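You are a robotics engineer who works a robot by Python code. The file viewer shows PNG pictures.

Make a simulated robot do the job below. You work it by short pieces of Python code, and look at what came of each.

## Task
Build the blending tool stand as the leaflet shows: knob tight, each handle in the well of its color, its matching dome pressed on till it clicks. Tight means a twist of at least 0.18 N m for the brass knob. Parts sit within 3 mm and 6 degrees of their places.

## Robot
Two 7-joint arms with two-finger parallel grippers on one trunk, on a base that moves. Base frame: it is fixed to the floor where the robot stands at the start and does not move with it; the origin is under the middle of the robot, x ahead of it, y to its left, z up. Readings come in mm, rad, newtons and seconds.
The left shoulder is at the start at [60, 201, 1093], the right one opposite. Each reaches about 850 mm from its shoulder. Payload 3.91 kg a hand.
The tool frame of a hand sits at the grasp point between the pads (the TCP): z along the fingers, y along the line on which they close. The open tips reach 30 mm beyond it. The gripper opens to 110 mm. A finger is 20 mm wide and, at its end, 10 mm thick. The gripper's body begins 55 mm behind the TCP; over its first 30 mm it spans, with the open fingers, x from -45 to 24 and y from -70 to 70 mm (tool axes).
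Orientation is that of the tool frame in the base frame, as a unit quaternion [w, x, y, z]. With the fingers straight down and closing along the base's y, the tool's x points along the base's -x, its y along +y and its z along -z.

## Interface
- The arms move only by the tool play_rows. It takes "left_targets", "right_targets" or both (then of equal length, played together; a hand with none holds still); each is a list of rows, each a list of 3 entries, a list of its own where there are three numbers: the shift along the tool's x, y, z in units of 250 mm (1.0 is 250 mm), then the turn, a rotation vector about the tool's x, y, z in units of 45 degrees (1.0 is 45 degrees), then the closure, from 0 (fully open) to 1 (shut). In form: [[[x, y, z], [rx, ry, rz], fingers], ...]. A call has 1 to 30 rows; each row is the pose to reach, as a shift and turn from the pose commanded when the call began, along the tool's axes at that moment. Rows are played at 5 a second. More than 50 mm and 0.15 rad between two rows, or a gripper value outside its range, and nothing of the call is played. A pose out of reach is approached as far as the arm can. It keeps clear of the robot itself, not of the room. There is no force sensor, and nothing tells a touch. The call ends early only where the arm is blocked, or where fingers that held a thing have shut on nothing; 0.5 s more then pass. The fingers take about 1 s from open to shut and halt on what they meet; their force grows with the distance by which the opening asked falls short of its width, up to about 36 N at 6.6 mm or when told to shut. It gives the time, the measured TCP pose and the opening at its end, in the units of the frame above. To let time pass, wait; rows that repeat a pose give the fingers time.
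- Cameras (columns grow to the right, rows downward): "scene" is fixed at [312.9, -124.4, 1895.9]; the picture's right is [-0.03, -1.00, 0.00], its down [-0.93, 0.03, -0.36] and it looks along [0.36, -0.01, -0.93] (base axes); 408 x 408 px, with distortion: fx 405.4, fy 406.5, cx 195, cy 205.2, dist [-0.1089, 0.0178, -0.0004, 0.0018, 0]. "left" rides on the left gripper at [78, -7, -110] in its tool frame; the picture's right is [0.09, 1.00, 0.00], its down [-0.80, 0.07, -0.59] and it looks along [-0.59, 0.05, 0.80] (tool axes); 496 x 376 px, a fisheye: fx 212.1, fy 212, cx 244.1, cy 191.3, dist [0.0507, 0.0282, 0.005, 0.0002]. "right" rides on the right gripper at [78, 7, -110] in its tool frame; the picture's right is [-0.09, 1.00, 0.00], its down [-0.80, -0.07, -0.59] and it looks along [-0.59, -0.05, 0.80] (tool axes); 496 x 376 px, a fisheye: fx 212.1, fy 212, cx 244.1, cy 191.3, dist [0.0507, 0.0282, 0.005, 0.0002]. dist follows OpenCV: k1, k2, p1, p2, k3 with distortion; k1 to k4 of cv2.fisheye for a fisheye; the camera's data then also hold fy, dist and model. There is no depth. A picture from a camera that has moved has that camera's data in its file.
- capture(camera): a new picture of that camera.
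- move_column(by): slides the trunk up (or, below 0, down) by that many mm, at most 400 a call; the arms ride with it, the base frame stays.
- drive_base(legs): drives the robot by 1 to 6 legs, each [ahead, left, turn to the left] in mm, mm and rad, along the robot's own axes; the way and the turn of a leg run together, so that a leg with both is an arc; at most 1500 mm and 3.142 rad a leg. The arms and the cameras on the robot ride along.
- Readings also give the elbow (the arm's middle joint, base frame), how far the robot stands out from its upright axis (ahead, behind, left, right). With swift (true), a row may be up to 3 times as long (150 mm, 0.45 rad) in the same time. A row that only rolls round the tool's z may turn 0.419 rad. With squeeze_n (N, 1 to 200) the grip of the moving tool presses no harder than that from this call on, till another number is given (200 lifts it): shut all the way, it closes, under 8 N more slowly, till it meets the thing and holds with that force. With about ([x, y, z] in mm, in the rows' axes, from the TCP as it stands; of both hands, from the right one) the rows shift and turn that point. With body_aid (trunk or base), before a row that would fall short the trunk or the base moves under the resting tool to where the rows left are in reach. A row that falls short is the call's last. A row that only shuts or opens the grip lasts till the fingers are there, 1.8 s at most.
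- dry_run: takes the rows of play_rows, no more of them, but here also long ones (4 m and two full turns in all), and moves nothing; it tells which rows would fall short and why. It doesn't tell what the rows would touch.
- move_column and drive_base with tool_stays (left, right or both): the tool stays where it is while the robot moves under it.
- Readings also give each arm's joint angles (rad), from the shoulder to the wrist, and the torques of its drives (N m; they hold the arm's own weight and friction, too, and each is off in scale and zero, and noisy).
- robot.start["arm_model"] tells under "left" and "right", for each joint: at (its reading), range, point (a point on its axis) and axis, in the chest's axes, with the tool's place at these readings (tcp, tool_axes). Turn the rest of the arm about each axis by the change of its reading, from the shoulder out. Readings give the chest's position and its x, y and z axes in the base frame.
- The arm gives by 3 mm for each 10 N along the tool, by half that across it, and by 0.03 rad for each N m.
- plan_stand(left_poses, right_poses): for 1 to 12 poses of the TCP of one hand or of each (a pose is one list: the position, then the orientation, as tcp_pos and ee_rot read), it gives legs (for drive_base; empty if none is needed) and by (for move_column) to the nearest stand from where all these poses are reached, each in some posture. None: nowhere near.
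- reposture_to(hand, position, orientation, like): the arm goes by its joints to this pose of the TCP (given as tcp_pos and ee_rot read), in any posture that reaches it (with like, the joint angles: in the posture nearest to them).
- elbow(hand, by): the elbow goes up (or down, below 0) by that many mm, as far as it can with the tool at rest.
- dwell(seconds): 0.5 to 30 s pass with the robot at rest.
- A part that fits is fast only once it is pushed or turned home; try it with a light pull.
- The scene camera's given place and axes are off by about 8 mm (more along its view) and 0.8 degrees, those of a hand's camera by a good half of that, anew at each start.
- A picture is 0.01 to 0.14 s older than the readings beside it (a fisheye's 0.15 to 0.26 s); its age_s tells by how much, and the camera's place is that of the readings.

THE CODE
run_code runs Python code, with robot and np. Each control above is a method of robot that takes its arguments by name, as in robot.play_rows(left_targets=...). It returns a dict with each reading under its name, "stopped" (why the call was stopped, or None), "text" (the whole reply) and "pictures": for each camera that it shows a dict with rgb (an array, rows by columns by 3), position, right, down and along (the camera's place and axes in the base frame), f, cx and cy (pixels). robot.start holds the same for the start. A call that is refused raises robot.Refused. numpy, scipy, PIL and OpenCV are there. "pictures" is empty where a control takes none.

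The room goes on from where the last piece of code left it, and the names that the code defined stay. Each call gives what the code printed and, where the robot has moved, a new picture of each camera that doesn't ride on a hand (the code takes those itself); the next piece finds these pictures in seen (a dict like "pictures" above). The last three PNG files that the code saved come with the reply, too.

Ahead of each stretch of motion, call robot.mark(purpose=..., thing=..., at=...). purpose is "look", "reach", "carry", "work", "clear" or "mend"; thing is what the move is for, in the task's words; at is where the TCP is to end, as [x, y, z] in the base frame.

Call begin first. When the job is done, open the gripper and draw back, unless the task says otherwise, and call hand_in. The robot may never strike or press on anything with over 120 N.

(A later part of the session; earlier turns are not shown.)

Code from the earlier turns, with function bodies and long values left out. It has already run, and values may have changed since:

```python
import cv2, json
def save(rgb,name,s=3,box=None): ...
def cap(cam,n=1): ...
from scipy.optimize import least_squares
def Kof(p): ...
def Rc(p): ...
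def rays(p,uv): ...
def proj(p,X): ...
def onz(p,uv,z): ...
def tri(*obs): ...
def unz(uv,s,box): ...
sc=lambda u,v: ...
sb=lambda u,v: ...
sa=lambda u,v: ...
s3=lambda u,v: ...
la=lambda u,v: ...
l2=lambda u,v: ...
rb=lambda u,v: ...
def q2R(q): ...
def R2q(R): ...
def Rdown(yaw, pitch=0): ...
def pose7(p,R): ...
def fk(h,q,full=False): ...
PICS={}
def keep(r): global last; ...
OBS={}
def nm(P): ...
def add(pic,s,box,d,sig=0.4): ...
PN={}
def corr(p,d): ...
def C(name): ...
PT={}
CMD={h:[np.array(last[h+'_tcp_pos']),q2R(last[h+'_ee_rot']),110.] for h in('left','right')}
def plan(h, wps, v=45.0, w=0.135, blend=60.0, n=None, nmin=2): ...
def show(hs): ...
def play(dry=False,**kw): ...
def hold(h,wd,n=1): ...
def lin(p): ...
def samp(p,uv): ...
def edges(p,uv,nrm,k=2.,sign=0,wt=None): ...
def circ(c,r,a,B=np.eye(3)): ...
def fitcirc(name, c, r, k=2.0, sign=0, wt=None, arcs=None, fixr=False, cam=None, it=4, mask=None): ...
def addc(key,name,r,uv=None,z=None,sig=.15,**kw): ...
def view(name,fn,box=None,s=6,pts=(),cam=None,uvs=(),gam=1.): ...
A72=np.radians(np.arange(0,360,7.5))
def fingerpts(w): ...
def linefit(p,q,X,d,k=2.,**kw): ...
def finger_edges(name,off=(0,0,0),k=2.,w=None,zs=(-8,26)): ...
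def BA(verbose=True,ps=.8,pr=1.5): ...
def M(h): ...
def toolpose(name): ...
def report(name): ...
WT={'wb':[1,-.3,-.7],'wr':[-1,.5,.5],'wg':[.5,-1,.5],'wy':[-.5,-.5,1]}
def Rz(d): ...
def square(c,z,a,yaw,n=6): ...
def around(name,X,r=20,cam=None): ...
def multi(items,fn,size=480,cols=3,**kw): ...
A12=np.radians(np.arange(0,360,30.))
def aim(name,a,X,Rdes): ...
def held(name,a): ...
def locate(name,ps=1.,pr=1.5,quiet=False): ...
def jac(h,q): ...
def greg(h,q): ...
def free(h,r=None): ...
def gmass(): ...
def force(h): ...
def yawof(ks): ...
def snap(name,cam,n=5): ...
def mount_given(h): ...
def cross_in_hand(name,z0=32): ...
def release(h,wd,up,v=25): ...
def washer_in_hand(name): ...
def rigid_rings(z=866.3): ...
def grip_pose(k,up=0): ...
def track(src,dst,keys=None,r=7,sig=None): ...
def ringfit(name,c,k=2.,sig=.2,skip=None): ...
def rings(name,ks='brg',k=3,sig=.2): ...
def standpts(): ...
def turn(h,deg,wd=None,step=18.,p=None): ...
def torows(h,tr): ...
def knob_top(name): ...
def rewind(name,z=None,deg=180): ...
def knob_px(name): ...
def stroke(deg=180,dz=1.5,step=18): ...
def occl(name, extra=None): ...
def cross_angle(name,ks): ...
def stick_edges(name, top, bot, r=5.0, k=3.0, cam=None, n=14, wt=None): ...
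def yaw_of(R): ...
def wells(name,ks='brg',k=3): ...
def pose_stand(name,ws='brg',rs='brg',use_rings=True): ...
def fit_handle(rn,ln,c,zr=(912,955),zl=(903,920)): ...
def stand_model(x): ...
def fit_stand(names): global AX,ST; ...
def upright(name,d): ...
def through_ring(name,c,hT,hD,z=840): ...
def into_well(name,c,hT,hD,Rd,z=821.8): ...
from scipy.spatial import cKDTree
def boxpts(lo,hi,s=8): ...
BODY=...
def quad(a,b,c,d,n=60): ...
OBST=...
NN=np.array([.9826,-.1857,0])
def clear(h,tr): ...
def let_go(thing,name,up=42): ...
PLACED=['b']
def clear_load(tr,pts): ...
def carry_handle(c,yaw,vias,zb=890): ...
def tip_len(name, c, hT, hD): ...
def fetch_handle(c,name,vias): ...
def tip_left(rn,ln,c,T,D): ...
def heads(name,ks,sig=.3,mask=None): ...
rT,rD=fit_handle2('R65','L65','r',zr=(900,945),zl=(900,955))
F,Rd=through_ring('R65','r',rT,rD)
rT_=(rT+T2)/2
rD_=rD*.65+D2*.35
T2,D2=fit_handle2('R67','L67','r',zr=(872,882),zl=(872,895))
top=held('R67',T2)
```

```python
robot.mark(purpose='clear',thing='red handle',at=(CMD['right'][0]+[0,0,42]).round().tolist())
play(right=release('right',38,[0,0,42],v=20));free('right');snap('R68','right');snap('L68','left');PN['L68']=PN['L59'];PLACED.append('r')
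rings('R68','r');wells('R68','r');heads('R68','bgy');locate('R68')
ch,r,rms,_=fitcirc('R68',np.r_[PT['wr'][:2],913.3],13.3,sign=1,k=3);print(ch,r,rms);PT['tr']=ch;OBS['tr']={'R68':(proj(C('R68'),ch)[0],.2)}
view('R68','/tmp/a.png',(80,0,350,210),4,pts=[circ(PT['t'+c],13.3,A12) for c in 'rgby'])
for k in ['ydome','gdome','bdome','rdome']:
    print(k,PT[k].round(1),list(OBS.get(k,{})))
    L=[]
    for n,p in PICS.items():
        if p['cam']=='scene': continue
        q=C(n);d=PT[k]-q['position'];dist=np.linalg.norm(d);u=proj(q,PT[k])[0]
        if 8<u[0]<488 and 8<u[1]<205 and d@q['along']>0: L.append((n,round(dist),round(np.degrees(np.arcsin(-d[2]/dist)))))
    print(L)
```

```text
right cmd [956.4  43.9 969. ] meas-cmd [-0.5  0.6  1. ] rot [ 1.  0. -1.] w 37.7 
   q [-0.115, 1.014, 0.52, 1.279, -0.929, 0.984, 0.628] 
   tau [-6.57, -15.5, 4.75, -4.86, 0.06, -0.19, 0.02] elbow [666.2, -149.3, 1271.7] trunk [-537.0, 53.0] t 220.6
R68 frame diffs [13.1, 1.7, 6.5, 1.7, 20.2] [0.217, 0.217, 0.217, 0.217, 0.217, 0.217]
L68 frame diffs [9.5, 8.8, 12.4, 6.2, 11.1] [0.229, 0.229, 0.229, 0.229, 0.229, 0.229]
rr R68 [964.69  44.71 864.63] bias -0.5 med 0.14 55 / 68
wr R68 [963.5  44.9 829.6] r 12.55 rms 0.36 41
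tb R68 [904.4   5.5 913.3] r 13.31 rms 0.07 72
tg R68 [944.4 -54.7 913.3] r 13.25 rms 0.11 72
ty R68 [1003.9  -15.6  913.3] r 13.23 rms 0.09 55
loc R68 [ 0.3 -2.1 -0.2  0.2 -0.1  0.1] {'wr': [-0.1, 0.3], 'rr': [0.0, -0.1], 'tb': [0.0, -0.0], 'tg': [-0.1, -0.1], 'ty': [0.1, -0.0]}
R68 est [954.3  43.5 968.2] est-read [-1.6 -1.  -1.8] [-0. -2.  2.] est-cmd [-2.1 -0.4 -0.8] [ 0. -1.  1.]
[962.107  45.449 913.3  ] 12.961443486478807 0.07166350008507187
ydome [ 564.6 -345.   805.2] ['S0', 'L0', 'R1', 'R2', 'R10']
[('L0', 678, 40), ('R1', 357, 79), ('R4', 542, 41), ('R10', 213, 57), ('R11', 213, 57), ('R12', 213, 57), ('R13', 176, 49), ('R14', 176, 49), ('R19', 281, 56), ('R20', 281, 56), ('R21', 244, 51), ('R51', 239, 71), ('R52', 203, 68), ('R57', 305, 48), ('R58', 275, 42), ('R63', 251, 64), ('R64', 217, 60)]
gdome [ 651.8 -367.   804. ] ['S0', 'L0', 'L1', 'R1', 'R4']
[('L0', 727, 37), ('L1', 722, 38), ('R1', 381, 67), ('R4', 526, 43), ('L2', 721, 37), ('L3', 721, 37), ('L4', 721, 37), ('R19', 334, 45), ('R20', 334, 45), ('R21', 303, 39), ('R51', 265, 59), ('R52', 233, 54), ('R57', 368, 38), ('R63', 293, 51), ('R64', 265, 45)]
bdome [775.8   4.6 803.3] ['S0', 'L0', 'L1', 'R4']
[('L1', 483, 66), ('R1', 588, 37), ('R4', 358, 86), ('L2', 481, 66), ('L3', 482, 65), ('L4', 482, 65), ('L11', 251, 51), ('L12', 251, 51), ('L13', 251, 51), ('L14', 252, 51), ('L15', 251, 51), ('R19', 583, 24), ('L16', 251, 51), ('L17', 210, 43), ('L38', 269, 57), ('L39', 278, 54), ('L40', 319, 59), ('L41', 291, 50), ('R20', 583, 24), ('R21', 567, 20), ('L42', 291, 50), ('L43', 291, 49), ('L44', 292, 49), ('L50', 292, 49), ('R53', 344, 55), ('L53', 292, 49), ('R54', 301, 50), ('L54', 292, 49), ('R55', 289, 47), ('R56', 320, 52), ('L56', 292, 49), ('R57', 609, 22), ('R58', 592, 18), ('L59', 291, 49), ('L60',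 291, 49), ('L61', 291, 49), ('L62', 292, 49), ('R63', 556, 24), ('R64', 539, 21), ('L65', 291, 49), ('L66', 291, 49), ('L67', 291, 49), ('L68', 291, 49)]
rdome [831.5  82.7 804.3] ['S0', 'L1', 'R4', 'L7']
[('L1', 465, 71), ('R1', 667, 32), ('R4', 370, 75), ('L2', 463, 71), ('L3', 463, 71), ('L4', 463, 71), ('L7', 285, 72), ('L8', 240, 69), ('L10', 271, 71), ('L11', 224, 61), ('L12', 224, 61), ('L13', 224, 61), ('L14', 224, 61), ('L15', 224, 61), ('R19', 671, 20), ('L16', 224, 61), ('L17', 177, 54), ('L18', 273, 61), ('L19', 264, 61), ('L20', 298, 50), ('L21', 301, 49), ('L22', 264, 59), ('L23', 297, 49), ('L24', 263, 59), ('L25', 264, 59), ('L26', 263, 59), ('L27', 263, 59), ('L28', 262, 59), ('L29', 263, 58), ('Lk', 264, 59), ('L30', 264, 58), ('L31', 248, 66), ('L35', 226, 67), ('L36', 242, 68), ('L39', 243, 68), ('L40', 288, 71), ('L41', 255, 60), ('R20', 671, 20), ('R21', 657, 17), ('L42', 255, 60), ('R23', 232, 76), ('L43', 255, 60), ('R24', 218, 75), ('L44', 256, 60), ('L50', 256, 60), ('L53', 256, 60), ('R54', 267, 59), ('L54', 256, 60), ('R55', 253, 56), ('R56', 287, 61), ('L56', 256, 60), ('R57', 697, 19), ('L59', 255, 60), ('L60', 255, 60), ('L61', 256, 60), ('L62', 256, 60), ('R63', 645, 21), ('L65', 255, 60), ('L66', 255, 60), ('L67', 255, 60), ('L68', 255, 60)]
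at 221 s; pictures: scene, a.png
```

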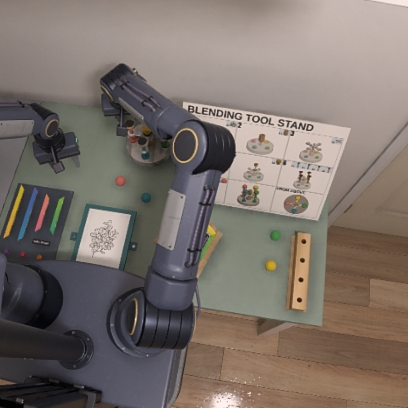

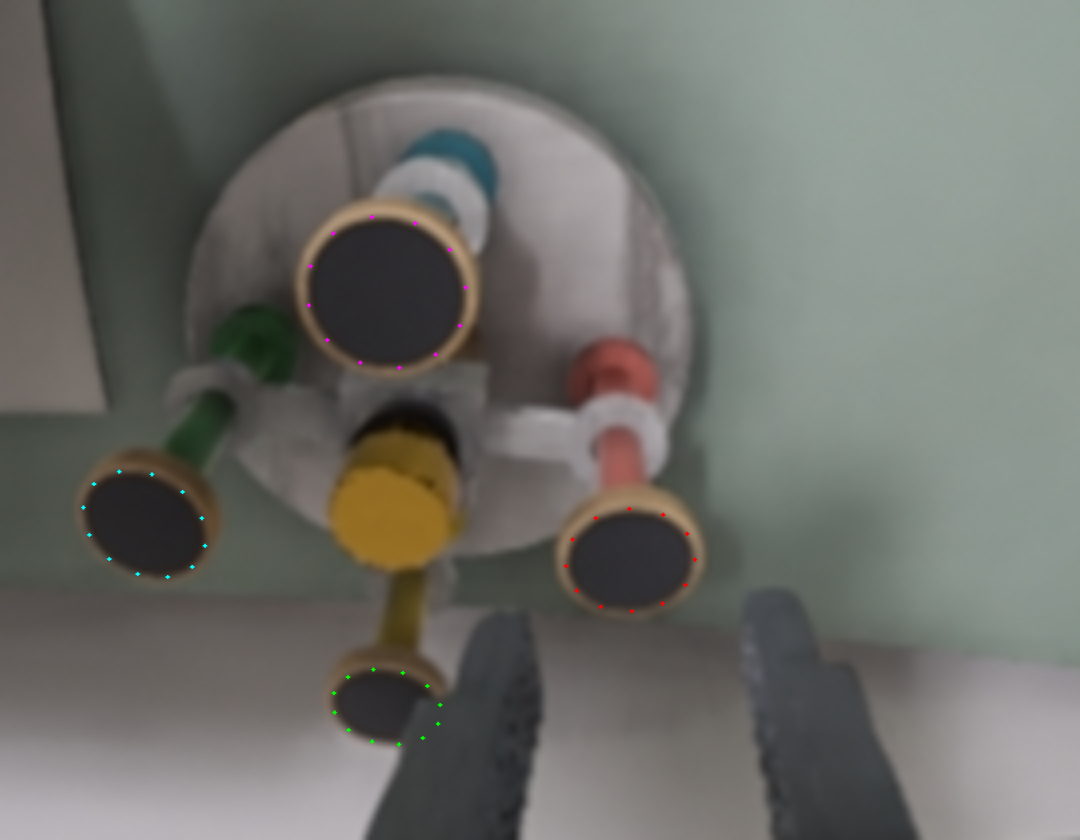

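```python
multi([('R13',PT['ydome'],26,[]),('R58',PT['ydome'],20,[]),('R21',PT['gdome'],18,[]),('L17',PT['rdome'],28,[]),('L17',PT['bdome'],26,[]),('R58',PT['bdome'],12,[])],'/tmp/a.png',size=420)
snap('S6','scene')
view('S6','/tmp/b.png',(170,95,360,230),6)
print([ (n,PICS[n]['cmd'][0].round()) for n in PICS if n[0]=='R' and int(n[1:])<20])
```

```text
S6 frame diffs [1.5, 1.5, 1.5, 1.5, 1.5] [0.034, 0.034, 0.034, 0.034, 0.034, 0.034]
Traceback (most recent call last):
  File "code92", line 4, in <module>
    print([ (n,PICS[n]['cmd'][0].round()) for n in PICS if n[0]=='R' and int(n[1:])<20])
               ~~~~~~~^^^^^^^
KeyError: 'cmd'
at 221 s; pictures: a.png, b.png
```

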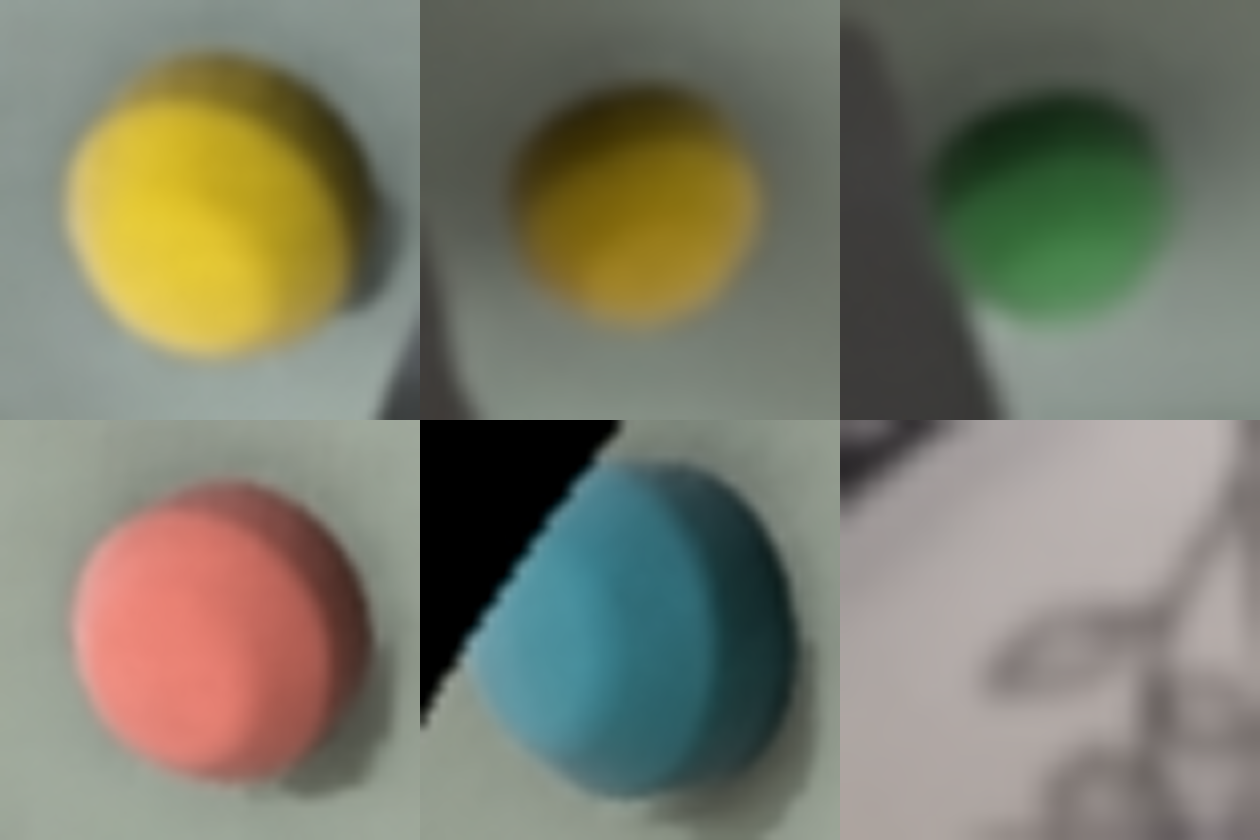

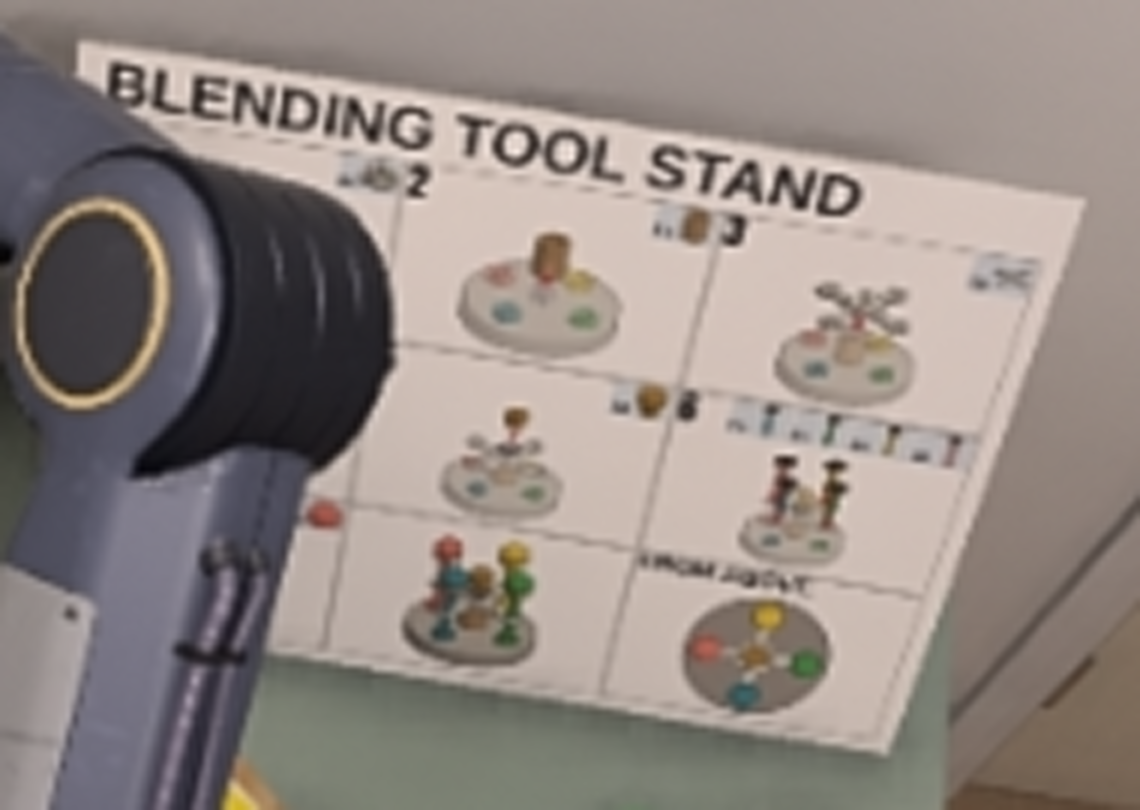

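```python
ZT=798.7
def dome_pts(c,sh,a=A72,Rm=None):
    R_,h1,r2,h2=sh;P=np.vstack([circ([0,0,0],R_,a),circ([0,0,h1],R_,a),circ([0,0,h2],r2,a)])
    if Rm is not None: P=P@Rm.T
    return P+np.array(c,float)
from scipy.spatial import ConvexHull
def sil(q,c,sh,n=72,Rm=None):
    uv=proj(q,dome_pts(c,sh,Rm=Rm));H=uv[ConvexHull(uv).vertices];H=np.vstack([H,H[:1]]);s=np.r_[0,np.cumsum(np.linalg.norm(np.diff(H,axis=0),axis=1))]
    t=np.linspace(0,s[-1],n,endpoint=False);f=lambda t:np.c_[np.interp(t%s[-1],s,H[:,0]),np.interp(t%s[-1],s,H[:,1])]
    U=f(t);tg=f(t+.5)-f(t-.5);N=np.c_[tg[:,1],-tg[:,0]];N/=np.linalg.norm(N,axis=1)[:,None];N*=np.sign(((U-U.mean(0))*N).sum(1))[:,None];return U,N
def supp(q,c,sh,N,Rm=None): return (proj(q,dome_pts(c,sh,Rm=Rm))@N.T).max(0)
def dome_edges(name,col,c,sh,k=3,q=None,mask=None,Rm=None,inner=True):
    q=q or C(name);p=PICS[name];lin(p);U,N=sil(q,c,sh,Rm=Rm);e,ok,g=edges(p,U,N,k,wt=WT['w'+col])
    if mask is not None: ok&=mask(U)
    az=np.arctan2(*(q['position']-c)[1::-1]);a=az+np.radians(np.arange(-50,51,5.));Rm_=np.eye(3) if Rm is None else Rm
    P=lambda a_:circ([0,0,sh[1]],sh[0],a_)@Rm_.T+c;uv=proj(q,P(a));tg=proj(q,P(a+.01))-uv;n=np.c_[tg[:,1],-tg[:,0]];n/=np.linalg.norm(n,axis=1)[:,None];n*=np.sign(((uv-U.mean(0))*n).sum(1))[:,None]
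    e2,ok2,_=edges(p,uv,n,min(k,2),sign=-1)
    if mask is not None: ok2&=mask(uv)
    ok2&=inner
    return e[ok],N[ok],e2[ok2],n[ok2],a[ok2]
def dome_res(q,c,sh,E,Rm=None):
    e,N,e2,n,a=E;Rm_=np.eye(3) if Rm is None else Rm
    return np.r_[supp(q,c,sh,N,Rm)-(e*N).sum(1),((proj(q,circ([0,0,sh[1]],sh[0],a)@Rm_.T+c)-e2)*n).sum(1) if len(a) else []]
items=[('R13','y'),('R10','y'),('R58','y'),('R64','g'),('R52','g'),('L17','r'),('L68','r'),('L68','b'),('L11','b')]
sh=np.array([15,9.5,8,18.]);cs=[np.r_[PT[c+'dome'][:2],ZT] for n,c in items]
for it in range(6):
    E=[dome_edges(n,c,X,sh,k=5 if it<2 else 2.5,inner=it>1) for (n,c),X in zip(items,cs)];Q=[C(n) for n,c in items]
    f=lambda x:np.concatenate([dome_res(q,np.r_[x[4+2*i:6+2*i],ZT],x[:4],e) for i,(q,e) in enumerate(zip(Q,E))]+[(x[:4]-[15,9.5,8,18])*(5 if it<2 else .05)])
    s=least_squares(f,np.r_[sh,np.ravel([c[:2] for c in cs])],loss='soft_l1',f_scale=.2);sh=s.x[:4];cs=[np.r_[s.x[4+2*i:6+2*i],ZT] for i in range(len(items))]
print(sh.round(2),np.median(np.abs(s.fun)),[(n,c,X[:2].round(1).tolist()) for (n,c),X in zip(items,cs)])
multi([(n,X+[0,0,8],25,[dome_pts(X,sh,np.radians(np.arange(0,360,15)))]) for (n,c),X in zip(items,cs)],'/tmp/a.png',size=400)
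```

```text
[14.34  8.85 11.17 13.76] 0.207114324420476 [('R13', 'y', [564.8, -345.2]), ('R10', 'y', [565.0, -345.4]), ('R58', 'y', [564.7, -344.6]), ('R64', 'g', [653.4, -366.7]), ('R52', 'g', [652.2, -366.3]), ('L17', 'r', [831.5, 83.1]), ('L68', 'r', [831.0, 82.2]), ('L68', 'b', [775.4, 4.3]), ('L11', 'b', [776.0, 3.3])]
at 221 s; pictures: a.png
```

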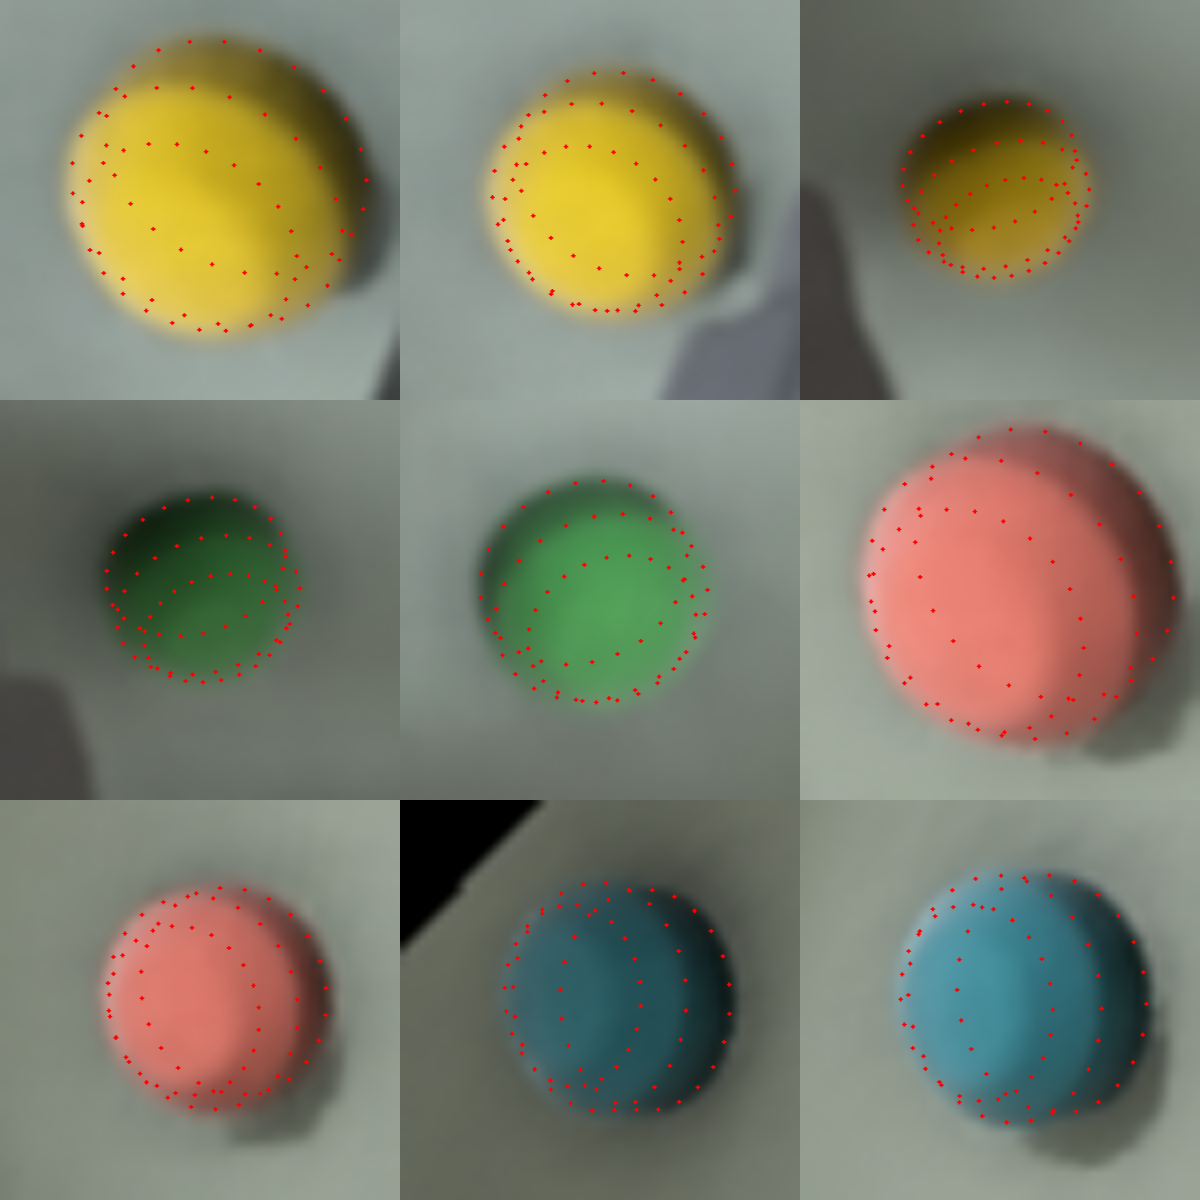

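```python
DSH=np.array([14.6,9.,11.,14.2])
DP={'y':np.array([564.8,-345.2]),'g':np.array([652.3,-366.5]),'r':np.array([831.3,82.7]),'b':np.array([775.8,4.0])}
def clr(p,R):
    P=BODY@R.T+p;return [round(float(t.query(P)[0].min())) for t in OBST.values()]+[round(float(1050-(P@NN).max()))]
print(list(OBST))
for c in 'bgyr':
  for pit in ((0,) if c in 'br' else (5,10,15)):
    print(c,'pitch',pit)
    for yaw in (-120,-100,-80,-60,-45,-30,-11,5,20):
        R=Rdown(yaw,pit);a=np.array([0,0,32.])
        print('   ',yaw,'pick',clr(np.r_[DP[c],ZT]-R@a,R),'place',clr(PT['t'+c]-R@a,R),clr(PT['t'+c]-R@a+[0,0,50],R))
```

```text
['leaf', 'easel']
b pitch 0
    -120 pick [18, 81, 205] place [46, 156, 81] [47, 169, 81]
    -100 pick [42, 69, 210] place [67, 138, 86] [67, 152, 86]
    -80 pick [57, 55, 200] place [60, 135, 76] [71, 150, 76]
    -60 pick [58, 51, 200] place [41, 146, 76] [59, 160, 76]
    -45 pick [51, 57, 207] place [25, 142, 83] [43, 156, 83]
    -30 pick [38, 61, 220] place [23, 141, 96] [28, 155, 96]
    -11 pick [18, 57, 236] place [34, 151, 113] [34, 166, 113]
    5 pick [22, 49, 224] place [31, 132, 100] [39, 160, 100]
    20 pick [27, 33, 210] place [29, 126, 86] [35, 155, 86]
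g pitch 5
    -120 pick [23, 84, 253] place [25, 158, 27] [23, 172, 27]
    -100 pick [26, 82, 263] place [23, 150, 36] [23, 165, 36]
    -80 pick [25, 82, 255] place [5, 157, 28] [15, 171, 28]
    -60 pick [29, 103, 258] place [2, 152, 31] [4, 164, 31]
    -45 pick [35, 97, 266] place [1, 150, 40] [2, 162, 40]
    -30 pick [43, 92, 280] place [2, 157, 54] [2, 169, 54]
    -11 pick [55, 99, 303] place [2, 130, 76] [2, 155, 76]
    5 pick [45, 100, 284] place [2, 123, 58] [3, 150, 58]
    20 pick [36, 96, 269] place [1, 125, 43] [2, 151, 43]
g pitch 10
    -120 pick [19, 73, 249] place [39, 165, 22] [31, 179, 22]
    -100 pick [26, 68, 263] place [31, 154, 36] [31, 169, 36]
    -80 pick [25, 69, 258] place [13, 158, 31] [23, 172, 31]
    -60 pick [29, 93, 263] place [1, 151, 36] [10, 162, 36]
    -45 pick [35, 90, 273] place [2, 146, 46] [2, 157, 46]
    -30 pick [43, 88, 288] place [1, 150, 61] [2, 162, 61]
    -11 pick [55, 99, 311] place [3, 120, 85] [3, 143, 85]
    5 pick [45, 102, 292] place [0, 110, 65] [2, 135, 65]
    20 pick [36, 100, 276] place [1, 112, 50] [3, 137, 50]
g pitch 15
    -120 pick [15, 63, 244] place [48, 172, 18] [39, 186, 18]
    -100 pick [26, 55, 263] place [39, 158, 36] [40, 174, 36]
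    -80 pick [25, 56, 261] place [22, 158, 34] [32, 172, 34]
    -60 pick [29, 83, 268] place [3, 150, 42] [18, 160, 42]
    -45 pick [36, 84, 280] place [2, 142, 53] [6, 153, 53]
    -30 pick [44, 84, 295] place [1, 143, 69] [3, 155, 69]
    -11 pick [56, 98, 320] place [2, 111, 93] [3, 131, 93]
    5 pick [45, 104, 300] place [1, 99, 73] [2, 121, 73]
    20 pick [37, 104, 283] place [1, 100, 57] [2, 122, 57]
y pitch 5
    -120 pick [101, 92, 343] place [86, 228, -24] [86, 237, -24]
    -100 pick [108, 92, 352] place [73, 218, -15] [72, 228, -15]
    -80 pick [104, 104, 345] place [51, 222, -22] [47, 232, -22]
    -60 pick [106, 101, 348] place [40, 221, -20] [38, 230, -20]
    -45 pick [114, 103, 356] place [45, 217, -11] [45, 226, -11]
    -30 pick [126, 110, 370] place [45, 221, 3] [45, 230, 3]
    -11 pick [145, 105, 393] place [35, 198, 26] [37, 215, 26]
    5 pick [129, 106, 374] place [43, 188, 7] [48, 206, 7]
    20 pick [116, 113, 359] place [30, 190, -8] [44, 208, -8]
y pitch 10
    -120 pick [97, 78, 339] place [101, 235, -29] [94, 245, -29]
    -100 pick [106, 78, 353] place [80, 222, -15] [80, 233, -15]
    -80 pick [108, 93, 348] place [59, 223, -19] [55, 234, -19]
    -60 pick [112, 96, 353] place [45, 220, -14] [41, 228, -14]
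    -45 pick [121, 100, 363] place [45, 214, -4] [45, 222, -4]
    -30 pick [133, 108, 378] place [45, 215, 11] [45, 224, 11]
    -11 pick [145, 109, 401] place [32, 188, 34] [33, 204, 34]
    5 pick [135, 112, 382] place [31, 176, 15] [38, 193, 15]
    20 pick [123, 120, 366] place [26, 178, -1] [41, 195, -1]
y pitch 15
    -120 pick [93, 64, 334] place [110, 242, -33] [102, 252, -33]
    -100 pick [104, 65, 353] place [88, 227, -14] [88, 238, -14]
    -80 pick [111, 81, 351] place [66, 224, -17] [63, 235, -17]
    -60 pick [118, 91, 358] place [52, 220, -9] [45, 227, -9]
    -45 pick [125, 96, 370] place [46, 210, 3] [45, 218, 3]
    -30 pick [134, 106, 385] place [45, 208, 18] [45, 218, 18]
    -11 pick [146, 112, 410] place [32, 180, 42] [32, 193, 42]
    5 pick [135, 115, 390] place [21, 165, 23] [29, 180, 23]
    20 pick [127, 121, 373] place [22, 167, 6] [39, 182, 6]
r pitch 0
    -120 pick [105, 177, 165] place [110, 225, 30] [110, 234, 30]
    -100 pick [129, 161, 170] place [110, 209, 35] [116, 218, 35]
    -80 pick [123, 147, 160] place [92, 206, 24] [98, 216, 24]
    -60 pick [100, 142, 160] place [76, 217, 25] [77, 226, 25]
    -45 pick [88, 147, 167] place [72, 213, 32] [72, 223, 32]
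    -30 pick [85, 153, 180] place [77, 212, 45] [77, 222, 45]
    -11 pick [95, 148, 197] place [84, 215, 61] [84, 232, 61]
    5 pick [94, 145, 184] place [78, 198, 49] [78, 218, 49]
    20 pick [91, 130, 170] place [82, 192, 35] [82, 213, 35]
at 221 s; pictures: none, as the robot has not moved
```

```python
OFF={'left':np.array([-2,.5,2.5]),'right':np.array([-1.,0,0.])}
def dome_grasp(h,c,R,gap=2.2):
    # lowest finger corner 'gap' above the table; dome centre on the pads' middle line
    low=max((-R@np.array([x,0,30.8]))[2] for x in(-8.5,8.5));z=ZT+gap+low
    a=np.array([0 if abs(R[2,0])<.01 else 1.5,0,27.]);p=np.r_[DP[c],0]-R@a;p[2]=z;return p
def pair_clear(tl,trr):
    n=max(len(tl),len(trr));g=lambda t,i:t[min(max(i,0),len(t)-1)]
    return min(cKDTree(BODY@g(tl,i+j)[1].T+g(tl,i+j)[0]).query(BODY@g(trr,i)[1].T+g(trr,i)[0])[0].min() for i in range(n) for j in(-1,0,1)).round()
def env_clear(tr):
    return np.min([clr(p,R) for p,R,_ in tr],0)
RG=Rdown(-11,10);LB=Rdown(-30,0)
gR=dome_grasp('right','g',RG,1.6)-OFF['right'];gL=dome_grasp('left','b',LB)-OFF['left'];print(gR,gL)
p0=CMD['right'][0]
trR=plan('right',[(np.r_[p0[:2]-[15,0],1040],None,None),((865,-25,1065),Rdown(2,15),42),((770,-150,1060),Rdown(-3,13),44),(np.r_[gR[:2],1030],RG,None),(gR+[0,0,38],RG,None)],blend=[45,80,80,70],v=[40,45,45,45,35])
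trL=hold('left',48,7)+plan('left',[(np.r_[gL[:2],905],LB,44),(gL+[0,0,38],LB,None)],blend=35,v=[32,20])
print(len(trR),len(trL),env_clear(trR),env_clear(trL),pair_clear(trL,trR))
play(left=trL,right=trR,dry=True)
print([j['range'] for j in robot.start['arm_model']['left']['joints']] if 'joints' in robot.start['arm_model']['left'] else robot.start['arm_model']['left'].get('range'))
for c,yaw in(('g',-105),('y',-11)):
    R=Rdown(yaw,10);p=PT['t'+c]-R@np.array([0,0,33.]);play(right=[(p+[0,0,70],R,0),(p+[0,0,-12],R,0)],dry=True)
```

```text
[ 650.148 -365.887  832.108] [777.8   3.5 829.2]
19 18 [43 61 70] [ 54  55 186] 38.0
dry 19 every row is in reach
[[-2.25147, 2.25147], [-1.46608, 2.05949], [-2.56563, 2.56563], [0.03491, 2.6529], [-2.86234, 2.86234], [-2.00713, 2.00713], [-3.00197, 3.00197]]
dry 2 every row is in reach
dry 2 every row is in reach
at 221 s; pictures: scene
```

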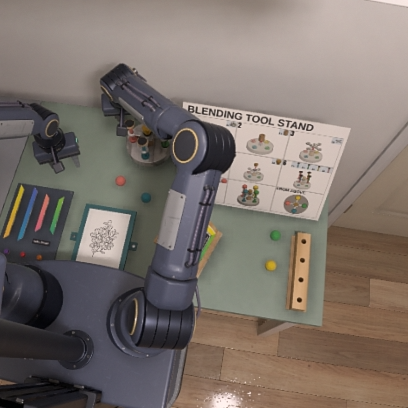

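```python
robot.mark(purpose='reach',thing='green dome',at=gR.round().tolist())
play(right=trR);free('right')
robot.mark(purpose='reach',thing='blue dome',at=gL.round().tolist())
play(left=trL[7:]);free('left');free('right')
snap('R70','right');snap('L70','left')
def fit_dome(name,c,X=None,q=None,Rm=None,freez=False,mask=None,k0=6):
    q=q or C(name);X=np.r_[DP[c],ZT] if X is None else np.array(X,float);X0=X.copy();up=np.array([0,0,1.]) if Rm is None else Rm[:,2]
    for it in range(6):
        E=dome_edges(name,c,X,DSH,k=k0 if it<2 else 2.5,q=q,mask=mask,Rm=Rm,inner=it>2)
        s=least_squares(lambda x:np.r_[dome_res(q,x,DSH,E,Rm),(x-X0)@up*(.01 if freez and it>2 else 100)],X,loss='soft_l1',f_scale=.25);X=s.x
    print(name,c,X.round(2),'med',np.median(np.abs(s.fun)).round(2),len(s.fun));return X
Xg=fit_dome('R70','g');Xy=fit_dome('R70','y');Xb=fit_dome('L70','b');Xr=fit_dome('L70','r')
fit_dome('R70','g',freez=True);fit_dome('L70','b',freez=True)
view('R70','/tmp/a.png',(100,0,400,220),3.5,pts=[dome_pts(Xg,DSH,A12),dome_pts(Xy,DSH,A12)])
view('L70','/tmp/b.png',(100,0,400,220),3.5,pts=[dome_pts(Xb,DSH,A12),dome_pts(Xr,DSH,A12)])
```

```text
right cmd [ 650.1 -365.9  870.1] meas-cmd [ 0.5 -0.   1.5] rot [ 0. -4.  3.] w 44.9 
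   q [0.904, 0.487, 0.236, 1.946, -0.641, 0.422, -0.204] 
   tau [-3.54, -12.14, 2.16, -3.28, 0.04, -0.1, 0.12] elbow [447.5, -299.1, 1331.1] trunk [-537.0, 53.0] t 225.5
left cmd [777.8   3.5 867.2] meas-cmd [-2.7  1.5  1.5] rot [ 1. -2. -0.] w 44.6 
   q [-0.59, 1.037, -0.005, 1.641, -0.449, 0.712, 0.632] 
   tau [-5.49, -21.15, 0.74, -2.92, -0.12, -0.13, -0.01] elbow [686.9, 192.5, 1311.3] trunk [-537.0, 53.0] t 228.1
R70 frame diffs [18.4, 11.3, 21.5, 5.4, 9.8] [0.228, 0.228, 0.228, 0.228, 0.228, 0.228]
L70 frame diffs [13.1, 10.3, 9.8, 4.9, 13.9] [0.241, 0.241, 0.241, 0.241, 0.241, 0.241]
R70 g [ 655.53 -367.77  798.7 ] med 0.36 54
R70 y [ 564.85 -344.77  798.7 ] med 0.16 72
L70 b [776.16   4.18 798.7 ] med 0.34 52
L70 r [828.88  82.81 798.7 ] med 0.11 94
R70 g [ 655.65 -367.8   798.46] med 0.36 54
L70 b [781.83   2.   780.19] med 0.78 66
at 228 s; pictures: scene, a.png, b.png
```

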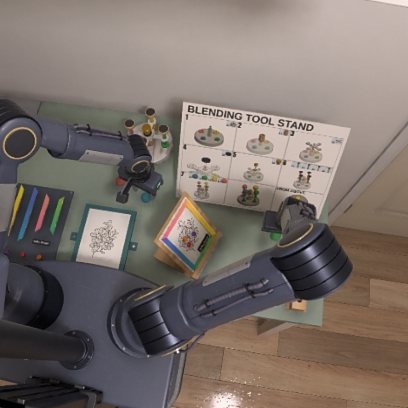

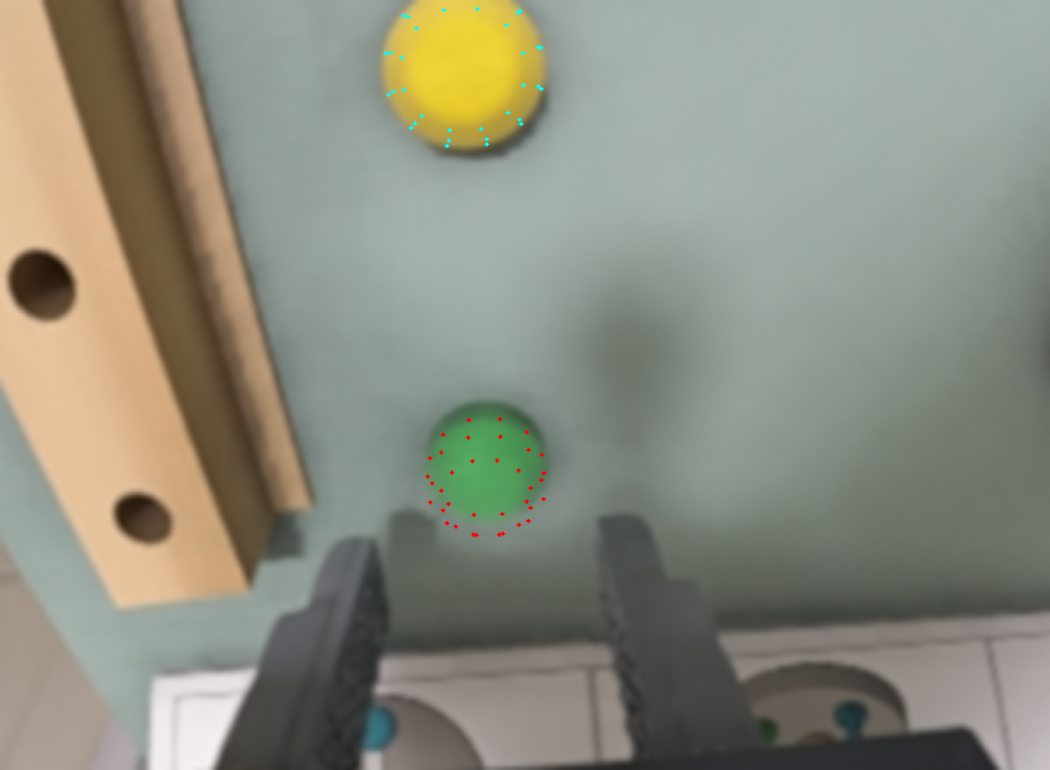

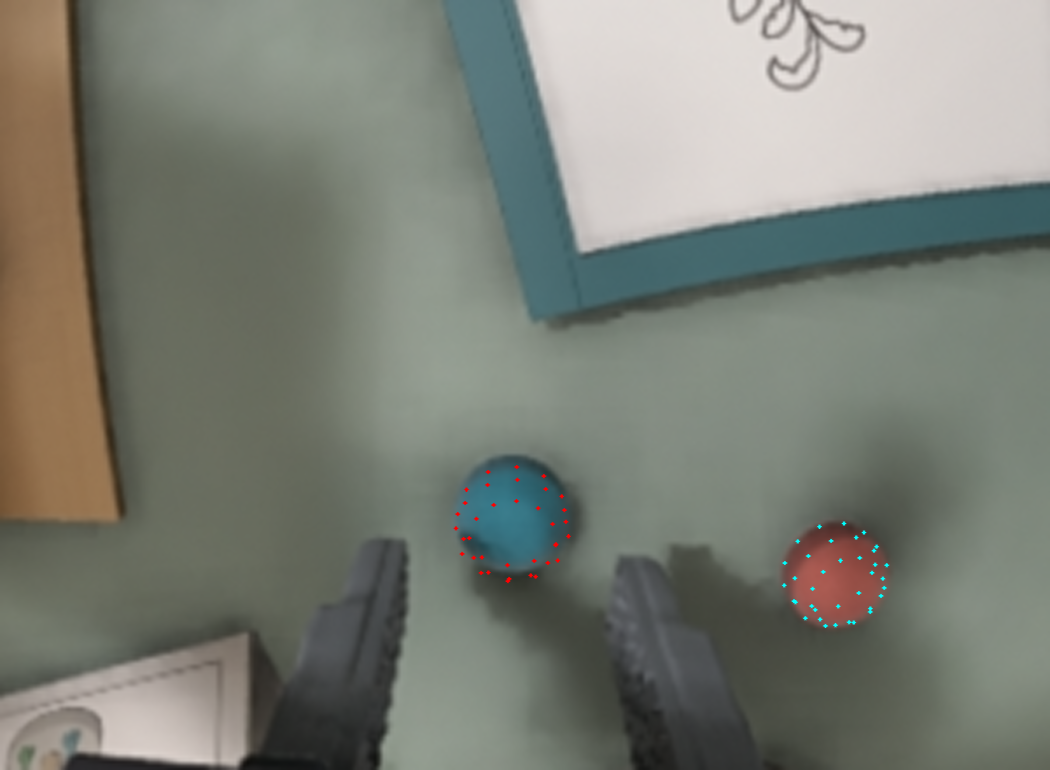

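```python
def blob(name,uv0,r=30):
    im=cv2.GaussianBlur(PICS[name]['rgbf'],(0,0),.6);ch=im/(im.sum(-1,keepdims=True)+1e-6);H,W=ch.shape[:2];yy,xx=np.mgrid[:H,:W];d=np.hypot(xx-uv0[0],yy-uv0[1])
    c1=np.median(ch[d<5],0);c0=np.median(ch[(d>r)&(d<r+4)],0);v=(ch-c0)@(c1-c0)/((c1-c0)@(c1-c0));m=((v>.3)&(d<r+2)).astype(np.uint8)
    n,l=cv2.connectedComponents(m);m=l==l[int(round(uv0[1])),int(round(uv0[0]))];return np.array([xx[m].mean(),yy[m].mean()])
def dome_edges(name,col,c,sh,k=3,q=None,mask=None,Rm=None,inner=True):
    q=q or C(name);p=PICS[name];lin(p);U,N=sil(q,c,sh,Rm=Rm);e,ok,g=edges(p,U,N,k);ok&=(U[:,1]>3)&(U[:,0]>3)
    if mask is not None: ok&=mask(U)
    return e[ok],N[ok],np.zeros((0,2)),np.zeros((0,2)),np.zeros(0)
def fit_dome(name,c,X=None,q=None,Rm=None,freez=False,mask=None,r=30,useblob=True):
    q=q or C(name);X=np.r_[DP[c],ZT] if X is None else np.array(X,float);X0=X.copy();up=np.array([0,0,1.]) if Rm is None else Rm[:,2]
    if useblob:
        u=blob(name,sil(q,X,DSH,Rm=Rm)[0].mean(0),r);X=least_squares(lambda x:np.r_[sil(q,x,DSH,Rm=Rm)[0].mean(0)-u,(x-X0)@up*10],X,diff_step=1e-5).x
    for it in range(5):
        E=dome_edges(name,c,X,DSH,k=2.5 if it<2 else 1.8,q=q,mask=mask,Rm=Rm)
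        s=least_squares(lambda x:np.r_[dome_res(q,x,DSH,E,Rm),(x-X0)@up*(.01 if freez and it>2 else 100)],X,loss='soft_l1',f_scale=.25);X=s.x
    print(name,c,X.round(2),'med',np.median(np.abs(s.fun)).round(2),'mean',s.fun.mean().round(2),len(s.fun));return X
items=[('R13','y'),('R10','y'),('R58','y'),('R64','g'),('R52','g'),('L17','r'),('L68','r'),('L11','b'),('R70','g'),('R70','y'),('L70','b'),('L70','r')]
sh=DSH.copy();cs=[fit_dome(n,c) for n,c in items]
for it in range(4):
    E=[dome_edges(n,c,X,sh,k=2) for (n,c),X in zip(items,cs)];Q=[C(n) for n,c in items]
    f=lambda x:np.concatenate([dome_res(q,np.r_[x[4+2*i:6+2*i],ZT],x[:4],e) for i,(q,e) in enumerate(zip(Q,E))]+[(x[:4]-[15,9,10,15])*[.05,.5,.3,.3]])
    s=least_squares(f,np.r_[sh,np.ravel([c[:2] for c in cs])],loss='soft_l1',f_scale=.2);sh=s.x[:4];cs=[np.r_[s.x[4+2*i:6+2*i],ZT] for i in range(len(items))]
print(sh.round(2),np.median(np.abs(s.fun)),[(n,c,X[:2].round(1).tolist()) for (n,c),X in zip(items,cs)])
multi([(n,X+[0,0,8],27,[dome_pts(X,sh,np.radians(np.arange(0,360,15)))]) for (n,c),X in zip(items,cs)],'/tmp/a.png',size=330,cols=4)
```

```text
R13 y [ 564.81 -345.11  798.7 ] med 0.29 mean -0.24 70
R10 y [ 564.89 -345.38  798.7 ] med 0.2 mean -0.08 69
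R58 y [ 563.91 -344.82  798.7 ] med 0.1 mean 0.07 73
R64 g [ 652.18 -367.05  798.7 ] med 0.11 mean 0.06 73
R52 g [ 651.67 -366.64  798.7 ] med 0.2 mean 0.13 73
L17 r [831.51  83.19 798.7 ] med 0.4 mean -0.36 70
L68 r [830.86  82.46 798.7 ] med 0.28 mean -0.16 67
L11 b [776.12   3.9  798.7 ] med 0.18 mean -0.2 73
R70 g [ 651.07 -366.3   798.7 ] med 0.22 mean -0.1 73
R70 y [ 564.93 -344.78  798.7 ] med 0.14 mean -0.18 55
L70 b [773.4    5.61 798.7 ] med 0.23 mean -0.06 69
L70 r [828.72  82.72 798.7 ] med 0.22 mean -0.13 71
[14.7   9.29 10.65 14.94] 0.1623832107823091 [('R13', 'y', [564.8, -345.1]), ('R10', 'y', [564.9, -345.3]), ('R58', 'y', [563.8, -344.9]), ('R64', 'g', [652.2, -367.0]), ('R52', 'g', [651.7, -366.7]), ('L17', 'r', [831.5, 83.3]), ('L68', 'r', [830.9, 82.6]), ('L11', 'b', [776.1, 3.9]), ('R70', 'g', [651.1, -366.3]), ('R70', 'y', [564.8, -344.8]), ('L70', 'b', [773.4, 5.7]), ('L70', 'r', [828.7, 82.7])]
at 228 s; pictures: a.png
```

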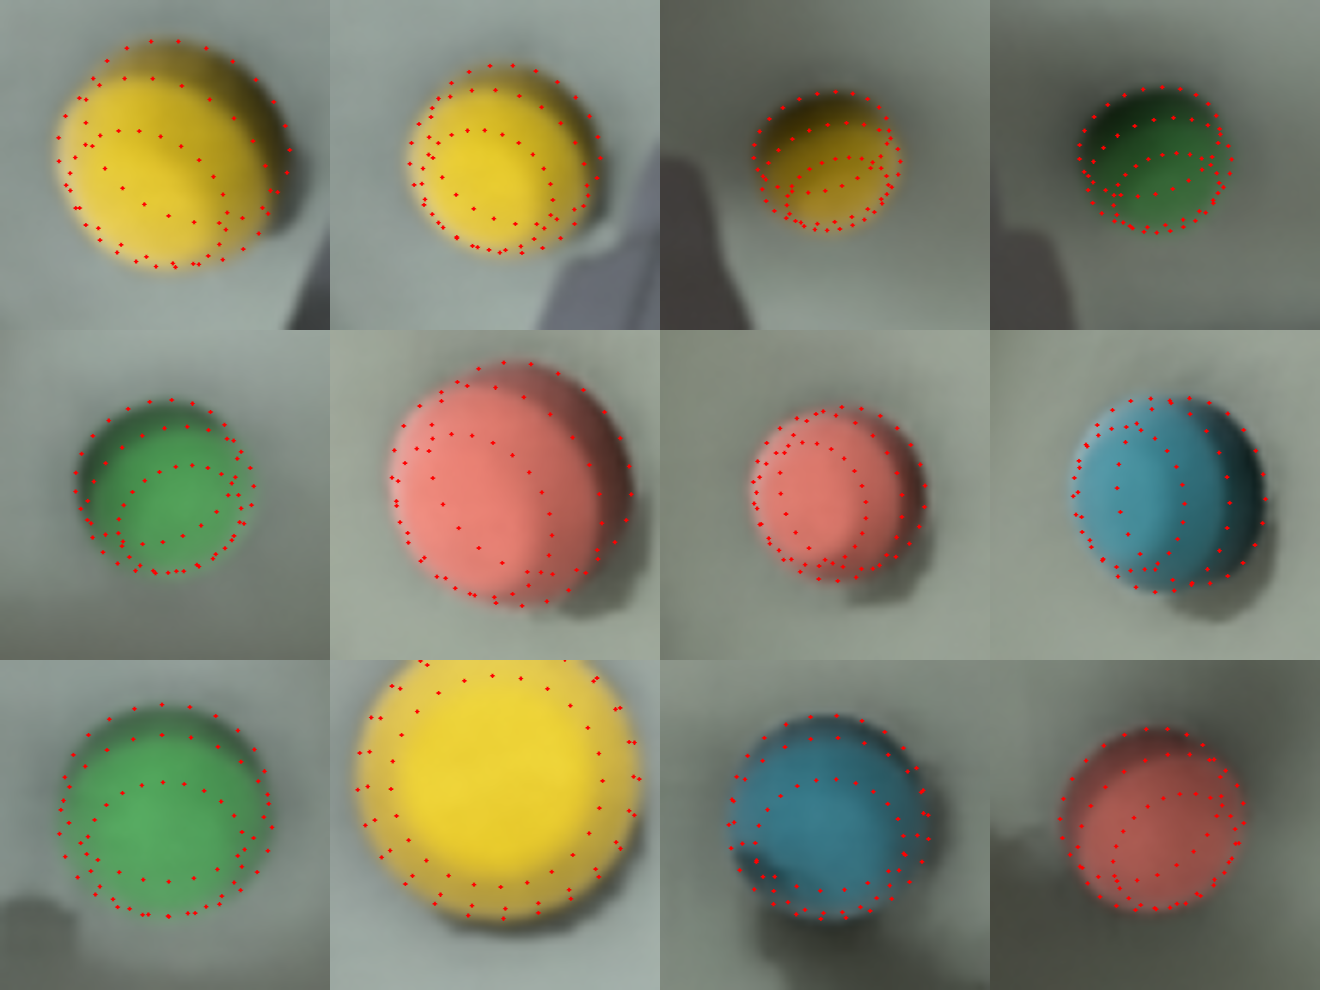

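```python
DSH=sh.copy()
DP={'y':np.array([564.8,-345.1]),'g':np.array([651.9,-366.8]),'r':np.array([831.2,82.9]),'b':np.array([776.,3.9])}
for n,c in [('L68','b'),('L59','b'),('L59','r'),('L17','r'),('L11','r'),('R24','r'),('R23','r'),('R55','r'),('R55','b'),('R56','b'),('R56','r'),('R4','b'),('R4','r'),('R20','g'),('R20','y'),('R51','g'),('R51','y')]: fit_dome(n,c,r=24)
for c in 'ygrb': PT['d'+c]=np.r_[DP[c],ZT];OBS['d'+c]={}
def obs_dome(name,c,**kw):
    X=fit_dome(name,c,**kw);OBS['d'+c][name]=(proj(C(name),X)[0],.35)
for c in 'br': obs_dome('L70',c)
locate('L70',ps=1.5)
for c in 'gy': obs_dome('R70',c)
locate('R70',ps=1.5)
for n in('L70','R70'):
    q=C(n);print(n,[(k,proj(q,X)[0].round().tolist()) for k,X in PT.items() if (X-q['position'])@q['along']>0 and 0<proj(q,X)[0][0]<496 and 0<proj(q,X)[0][1]<210])
```

```text
L68 b [775.44   5.22 798.7 ] med 0.15 mean 0.13 73
L59 b [775.39   5.28 798.7 ] med 0.15 mean 0.17 73
L59 r [830.91  82.62 798.7 ] med 0.16 mean -0.05 67
L17 r [831.5   83.29 798.7 ] med 0.21 mean -0.18 71
L11 r [831.64  81.65 798.7 ] med 0.18 mean -0.04 68
R24 r [835.55  82.17 798.7 ] med 0.45 mean -0.02 44
R23 r [836.59  82.91 798.7 ] med 0.47 mean 0.08 48
R55 r [831.3  82.  798.7] med 0.35 mean -0.25 62
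R55 b [776.02   4.16 798.7 ] med 0.23 mean 0.36 70
R56 b [776.97   5.81 798.7 ] med 0.4 mean 0.44 73
R56 r [831.96  83.27 798.7 ] med 0.19 mean -0.11 53
R4 b [776.12   4.49 798.7 ] med 0.1 mean 0.0 73
R4 r [832.24  82.48 798.7 ] med 0.19 mean 0.16 57
R20 g [ 651.48 -367.48  798.7 ] med 0.14 mean -0.21 48
R20 y [ 564.92 -345.47  798.7 ] med 0.14 mean 0.11 69
R51 g [ 651.96 -367.59  798.7 ] med 0.18 mean 0.08 73
R51 y [ 565.03 -345.55  798.7 ] med 0.13 mean 0.2 63
L70 b [773.42   5.68 798.7 ] med 0.16 mean 0.08 67
L70 r [828.67  82.7  798.7 ] med 0.11 mean 0.01 71
loc L70 [-0.3  2.6 -1.2 -0.3  0.2 -0.6] {'dr': [0.3, -0.4], 'db': [-0.2, 0.5]}
L70 est [775.2   2.9 871.5] est-read [ 0.1 -2.1  2.8] [ 0. -2.  1.] est-cmd [-2.6 -0.6  4.3] [ 2. -4.  1.]
R70 g [ 651.05 -366.29  798.7 ] med 0.22 mean 0.06 73
R70 y [ 564.8  -344.77  798.7 ] med 0.1 mean -0.03 54
loc R70 [-0.2  1.  -0.8 -0.1 -0.  -0.1] {'dy': [-0.0, -0.1], 'dg': [0.0, 0.1]}
R70 est [ 649.5 -366.   871.3] est-read [-0.9  0.1 -0.2] [-2.  2. -1.] est-cmd [-0.6 -0.1  1.2] [-2. -2.  2.]
L70 [('bdome', [246.0, 146.0]), ('knob', [429.0, 141.0]), ('rdome', [339.0, 164.0]), ('c3', [419.0, 195.0]), ('c4', [454.0, 191.0]), ('rivet', [455.0, 89.0]), ('leafBL', [171.0, 181.0]), ('h2', [438.0, 205.0]), ('hb2', [432.0, 198.0]), ('dg', [1.0, 188.0]), ('dr', [337.0, 161.0]), ('db', [246.0, 145.0])]
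R70 [('washer', [337.0, 11.0]), ('ydome', [232.0, 19.0]), ('gdome', [238.0, 132.0]), ('rh', [58.0, 125.0]), ('gh', [112.0, 203.0]), ('leafBR', [145.0, 193.0]), ('leafBL', [461.0, 171.0]), ('fb', [206.0, 207.0]), ('dy', [232.0, 19.0]), ('dg', [239.0, 129.0])]
at 228 s; pictures: none, as the robot has not moved
```

```python
DP['b']=np.array([775.9,4.6]);DP['r']=np.array([831.3,82.5]);DP['g']=np.array([651.8,-367.1]);DP['y']=np.array([564.9,-345.3])
for c in 'ygrb': PT['d'+c]=np.r_[DP[c],ZT]
p=np.array([776.7,3.8,828.5])
play(left=plan('left',[(p+[0,0,10],None,None),(p,None,40)],v=[20,10],blend=3));Fz=force('left')
play(left=hold('left',0),squeeze_n=30);force('left')
snap('L71','left')
def dome_in_hand(name,c,a0,up,freez=False):
    h=PICS[name]['cam'];q=M(h);up=np.array(up,float);ex=np.cross([0,1,0],up);ex/=np.linalg.norm(ex);Rm=np.c_[ex,np.cross(up,ex),up]
    uc=sil(q,a0,DSH,Rm=Rm)[0].mean(0);mk=lambda U:np.abs(U[:,0]-uc[0])<17.5
    return fit_dome(name,c,X=a0,q=q,Rm=Rm,freez=freez,mask=mk,useblob=False),Rm
aB,RmB=dome_in_hand('L71','b',np.array([0,0,32.8]),[0,0,-1])
obs_dome('L71','r');OBS['db']['L71']=(proj(M('left'),aB)[0],.8);locate('L71',ps=1.5)
view('L71','/tmp/a.png',(180,110,400,230),5,pts=[dome_pts(aB,DSH,A12,Rm=RmB)],cam=M('left'))
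```

```text
left cmd [776.7   3.8 828.5] meas-cmd [-1.2  0.1  2.2] rot [ 4. -1. -0.] w 40.6 
   q [-0.581, 1.126, -0.03, 1.625, -0.466, 0.635, 0.644] 
   tau [-5.43, -22.17, 0.79, -2.9, -0.01, -0.02, -0.05] elbow [699.0, 176.3, 1288.6] trunk [-537.0, 53.0] t 229.6
force on tool [ 0.1 -0.2 -1.9] dtau [ 0.17 -0.61  0.17 -0.39  0.11  0.11 -0.04]
left cmd [776.7   3.8 828.5] meas-cmd [-1.8  0.7  1.1] rot [ 1.  2. -0.] w 28.3 
   q [-0.578, 1.124, -0.028, 1.628, -0.464, 0.632, 0.642] 
   tau [-5.74, -20.65, 0.37, -2.87, -0.06, 0.07, -0.01] elbow [704.7, 177.7, 1287.6] trunk [-537.0, 53.0] t 230.8
force on tool [-0.2 -0.2  0.4] dtau [-0.14  0.89 -0.27 -0.37  0.06  0.2  -0.  ]
L71 frame diffs [18.4, 1.5, 9.6, 17.6, 4.0] [0.25, 0.25, 0.25, 0.25, 0.25, 0.25]
L71 b [-2.22  0.5  32.8 ] med 0.44 mean -0.52 48
L71 r [830.34  82.67 798.7 ] med 0.11 mean -0.08 73
loc L71 [ 0.1  0.6  0.1 -0.1 -0.   0.2] {'dr': [-0.0, 0.1], 'db': [0.1, -0.3]}
L71 est [774.6   4.7 830.3] est-read [-0.3  0.2  0.7] [ 1. -0. -1.] est-cmd [-2.1  0.9  1.8] [ 1.  2. -1.]
at 231 s; pictures: scene, a.png
```

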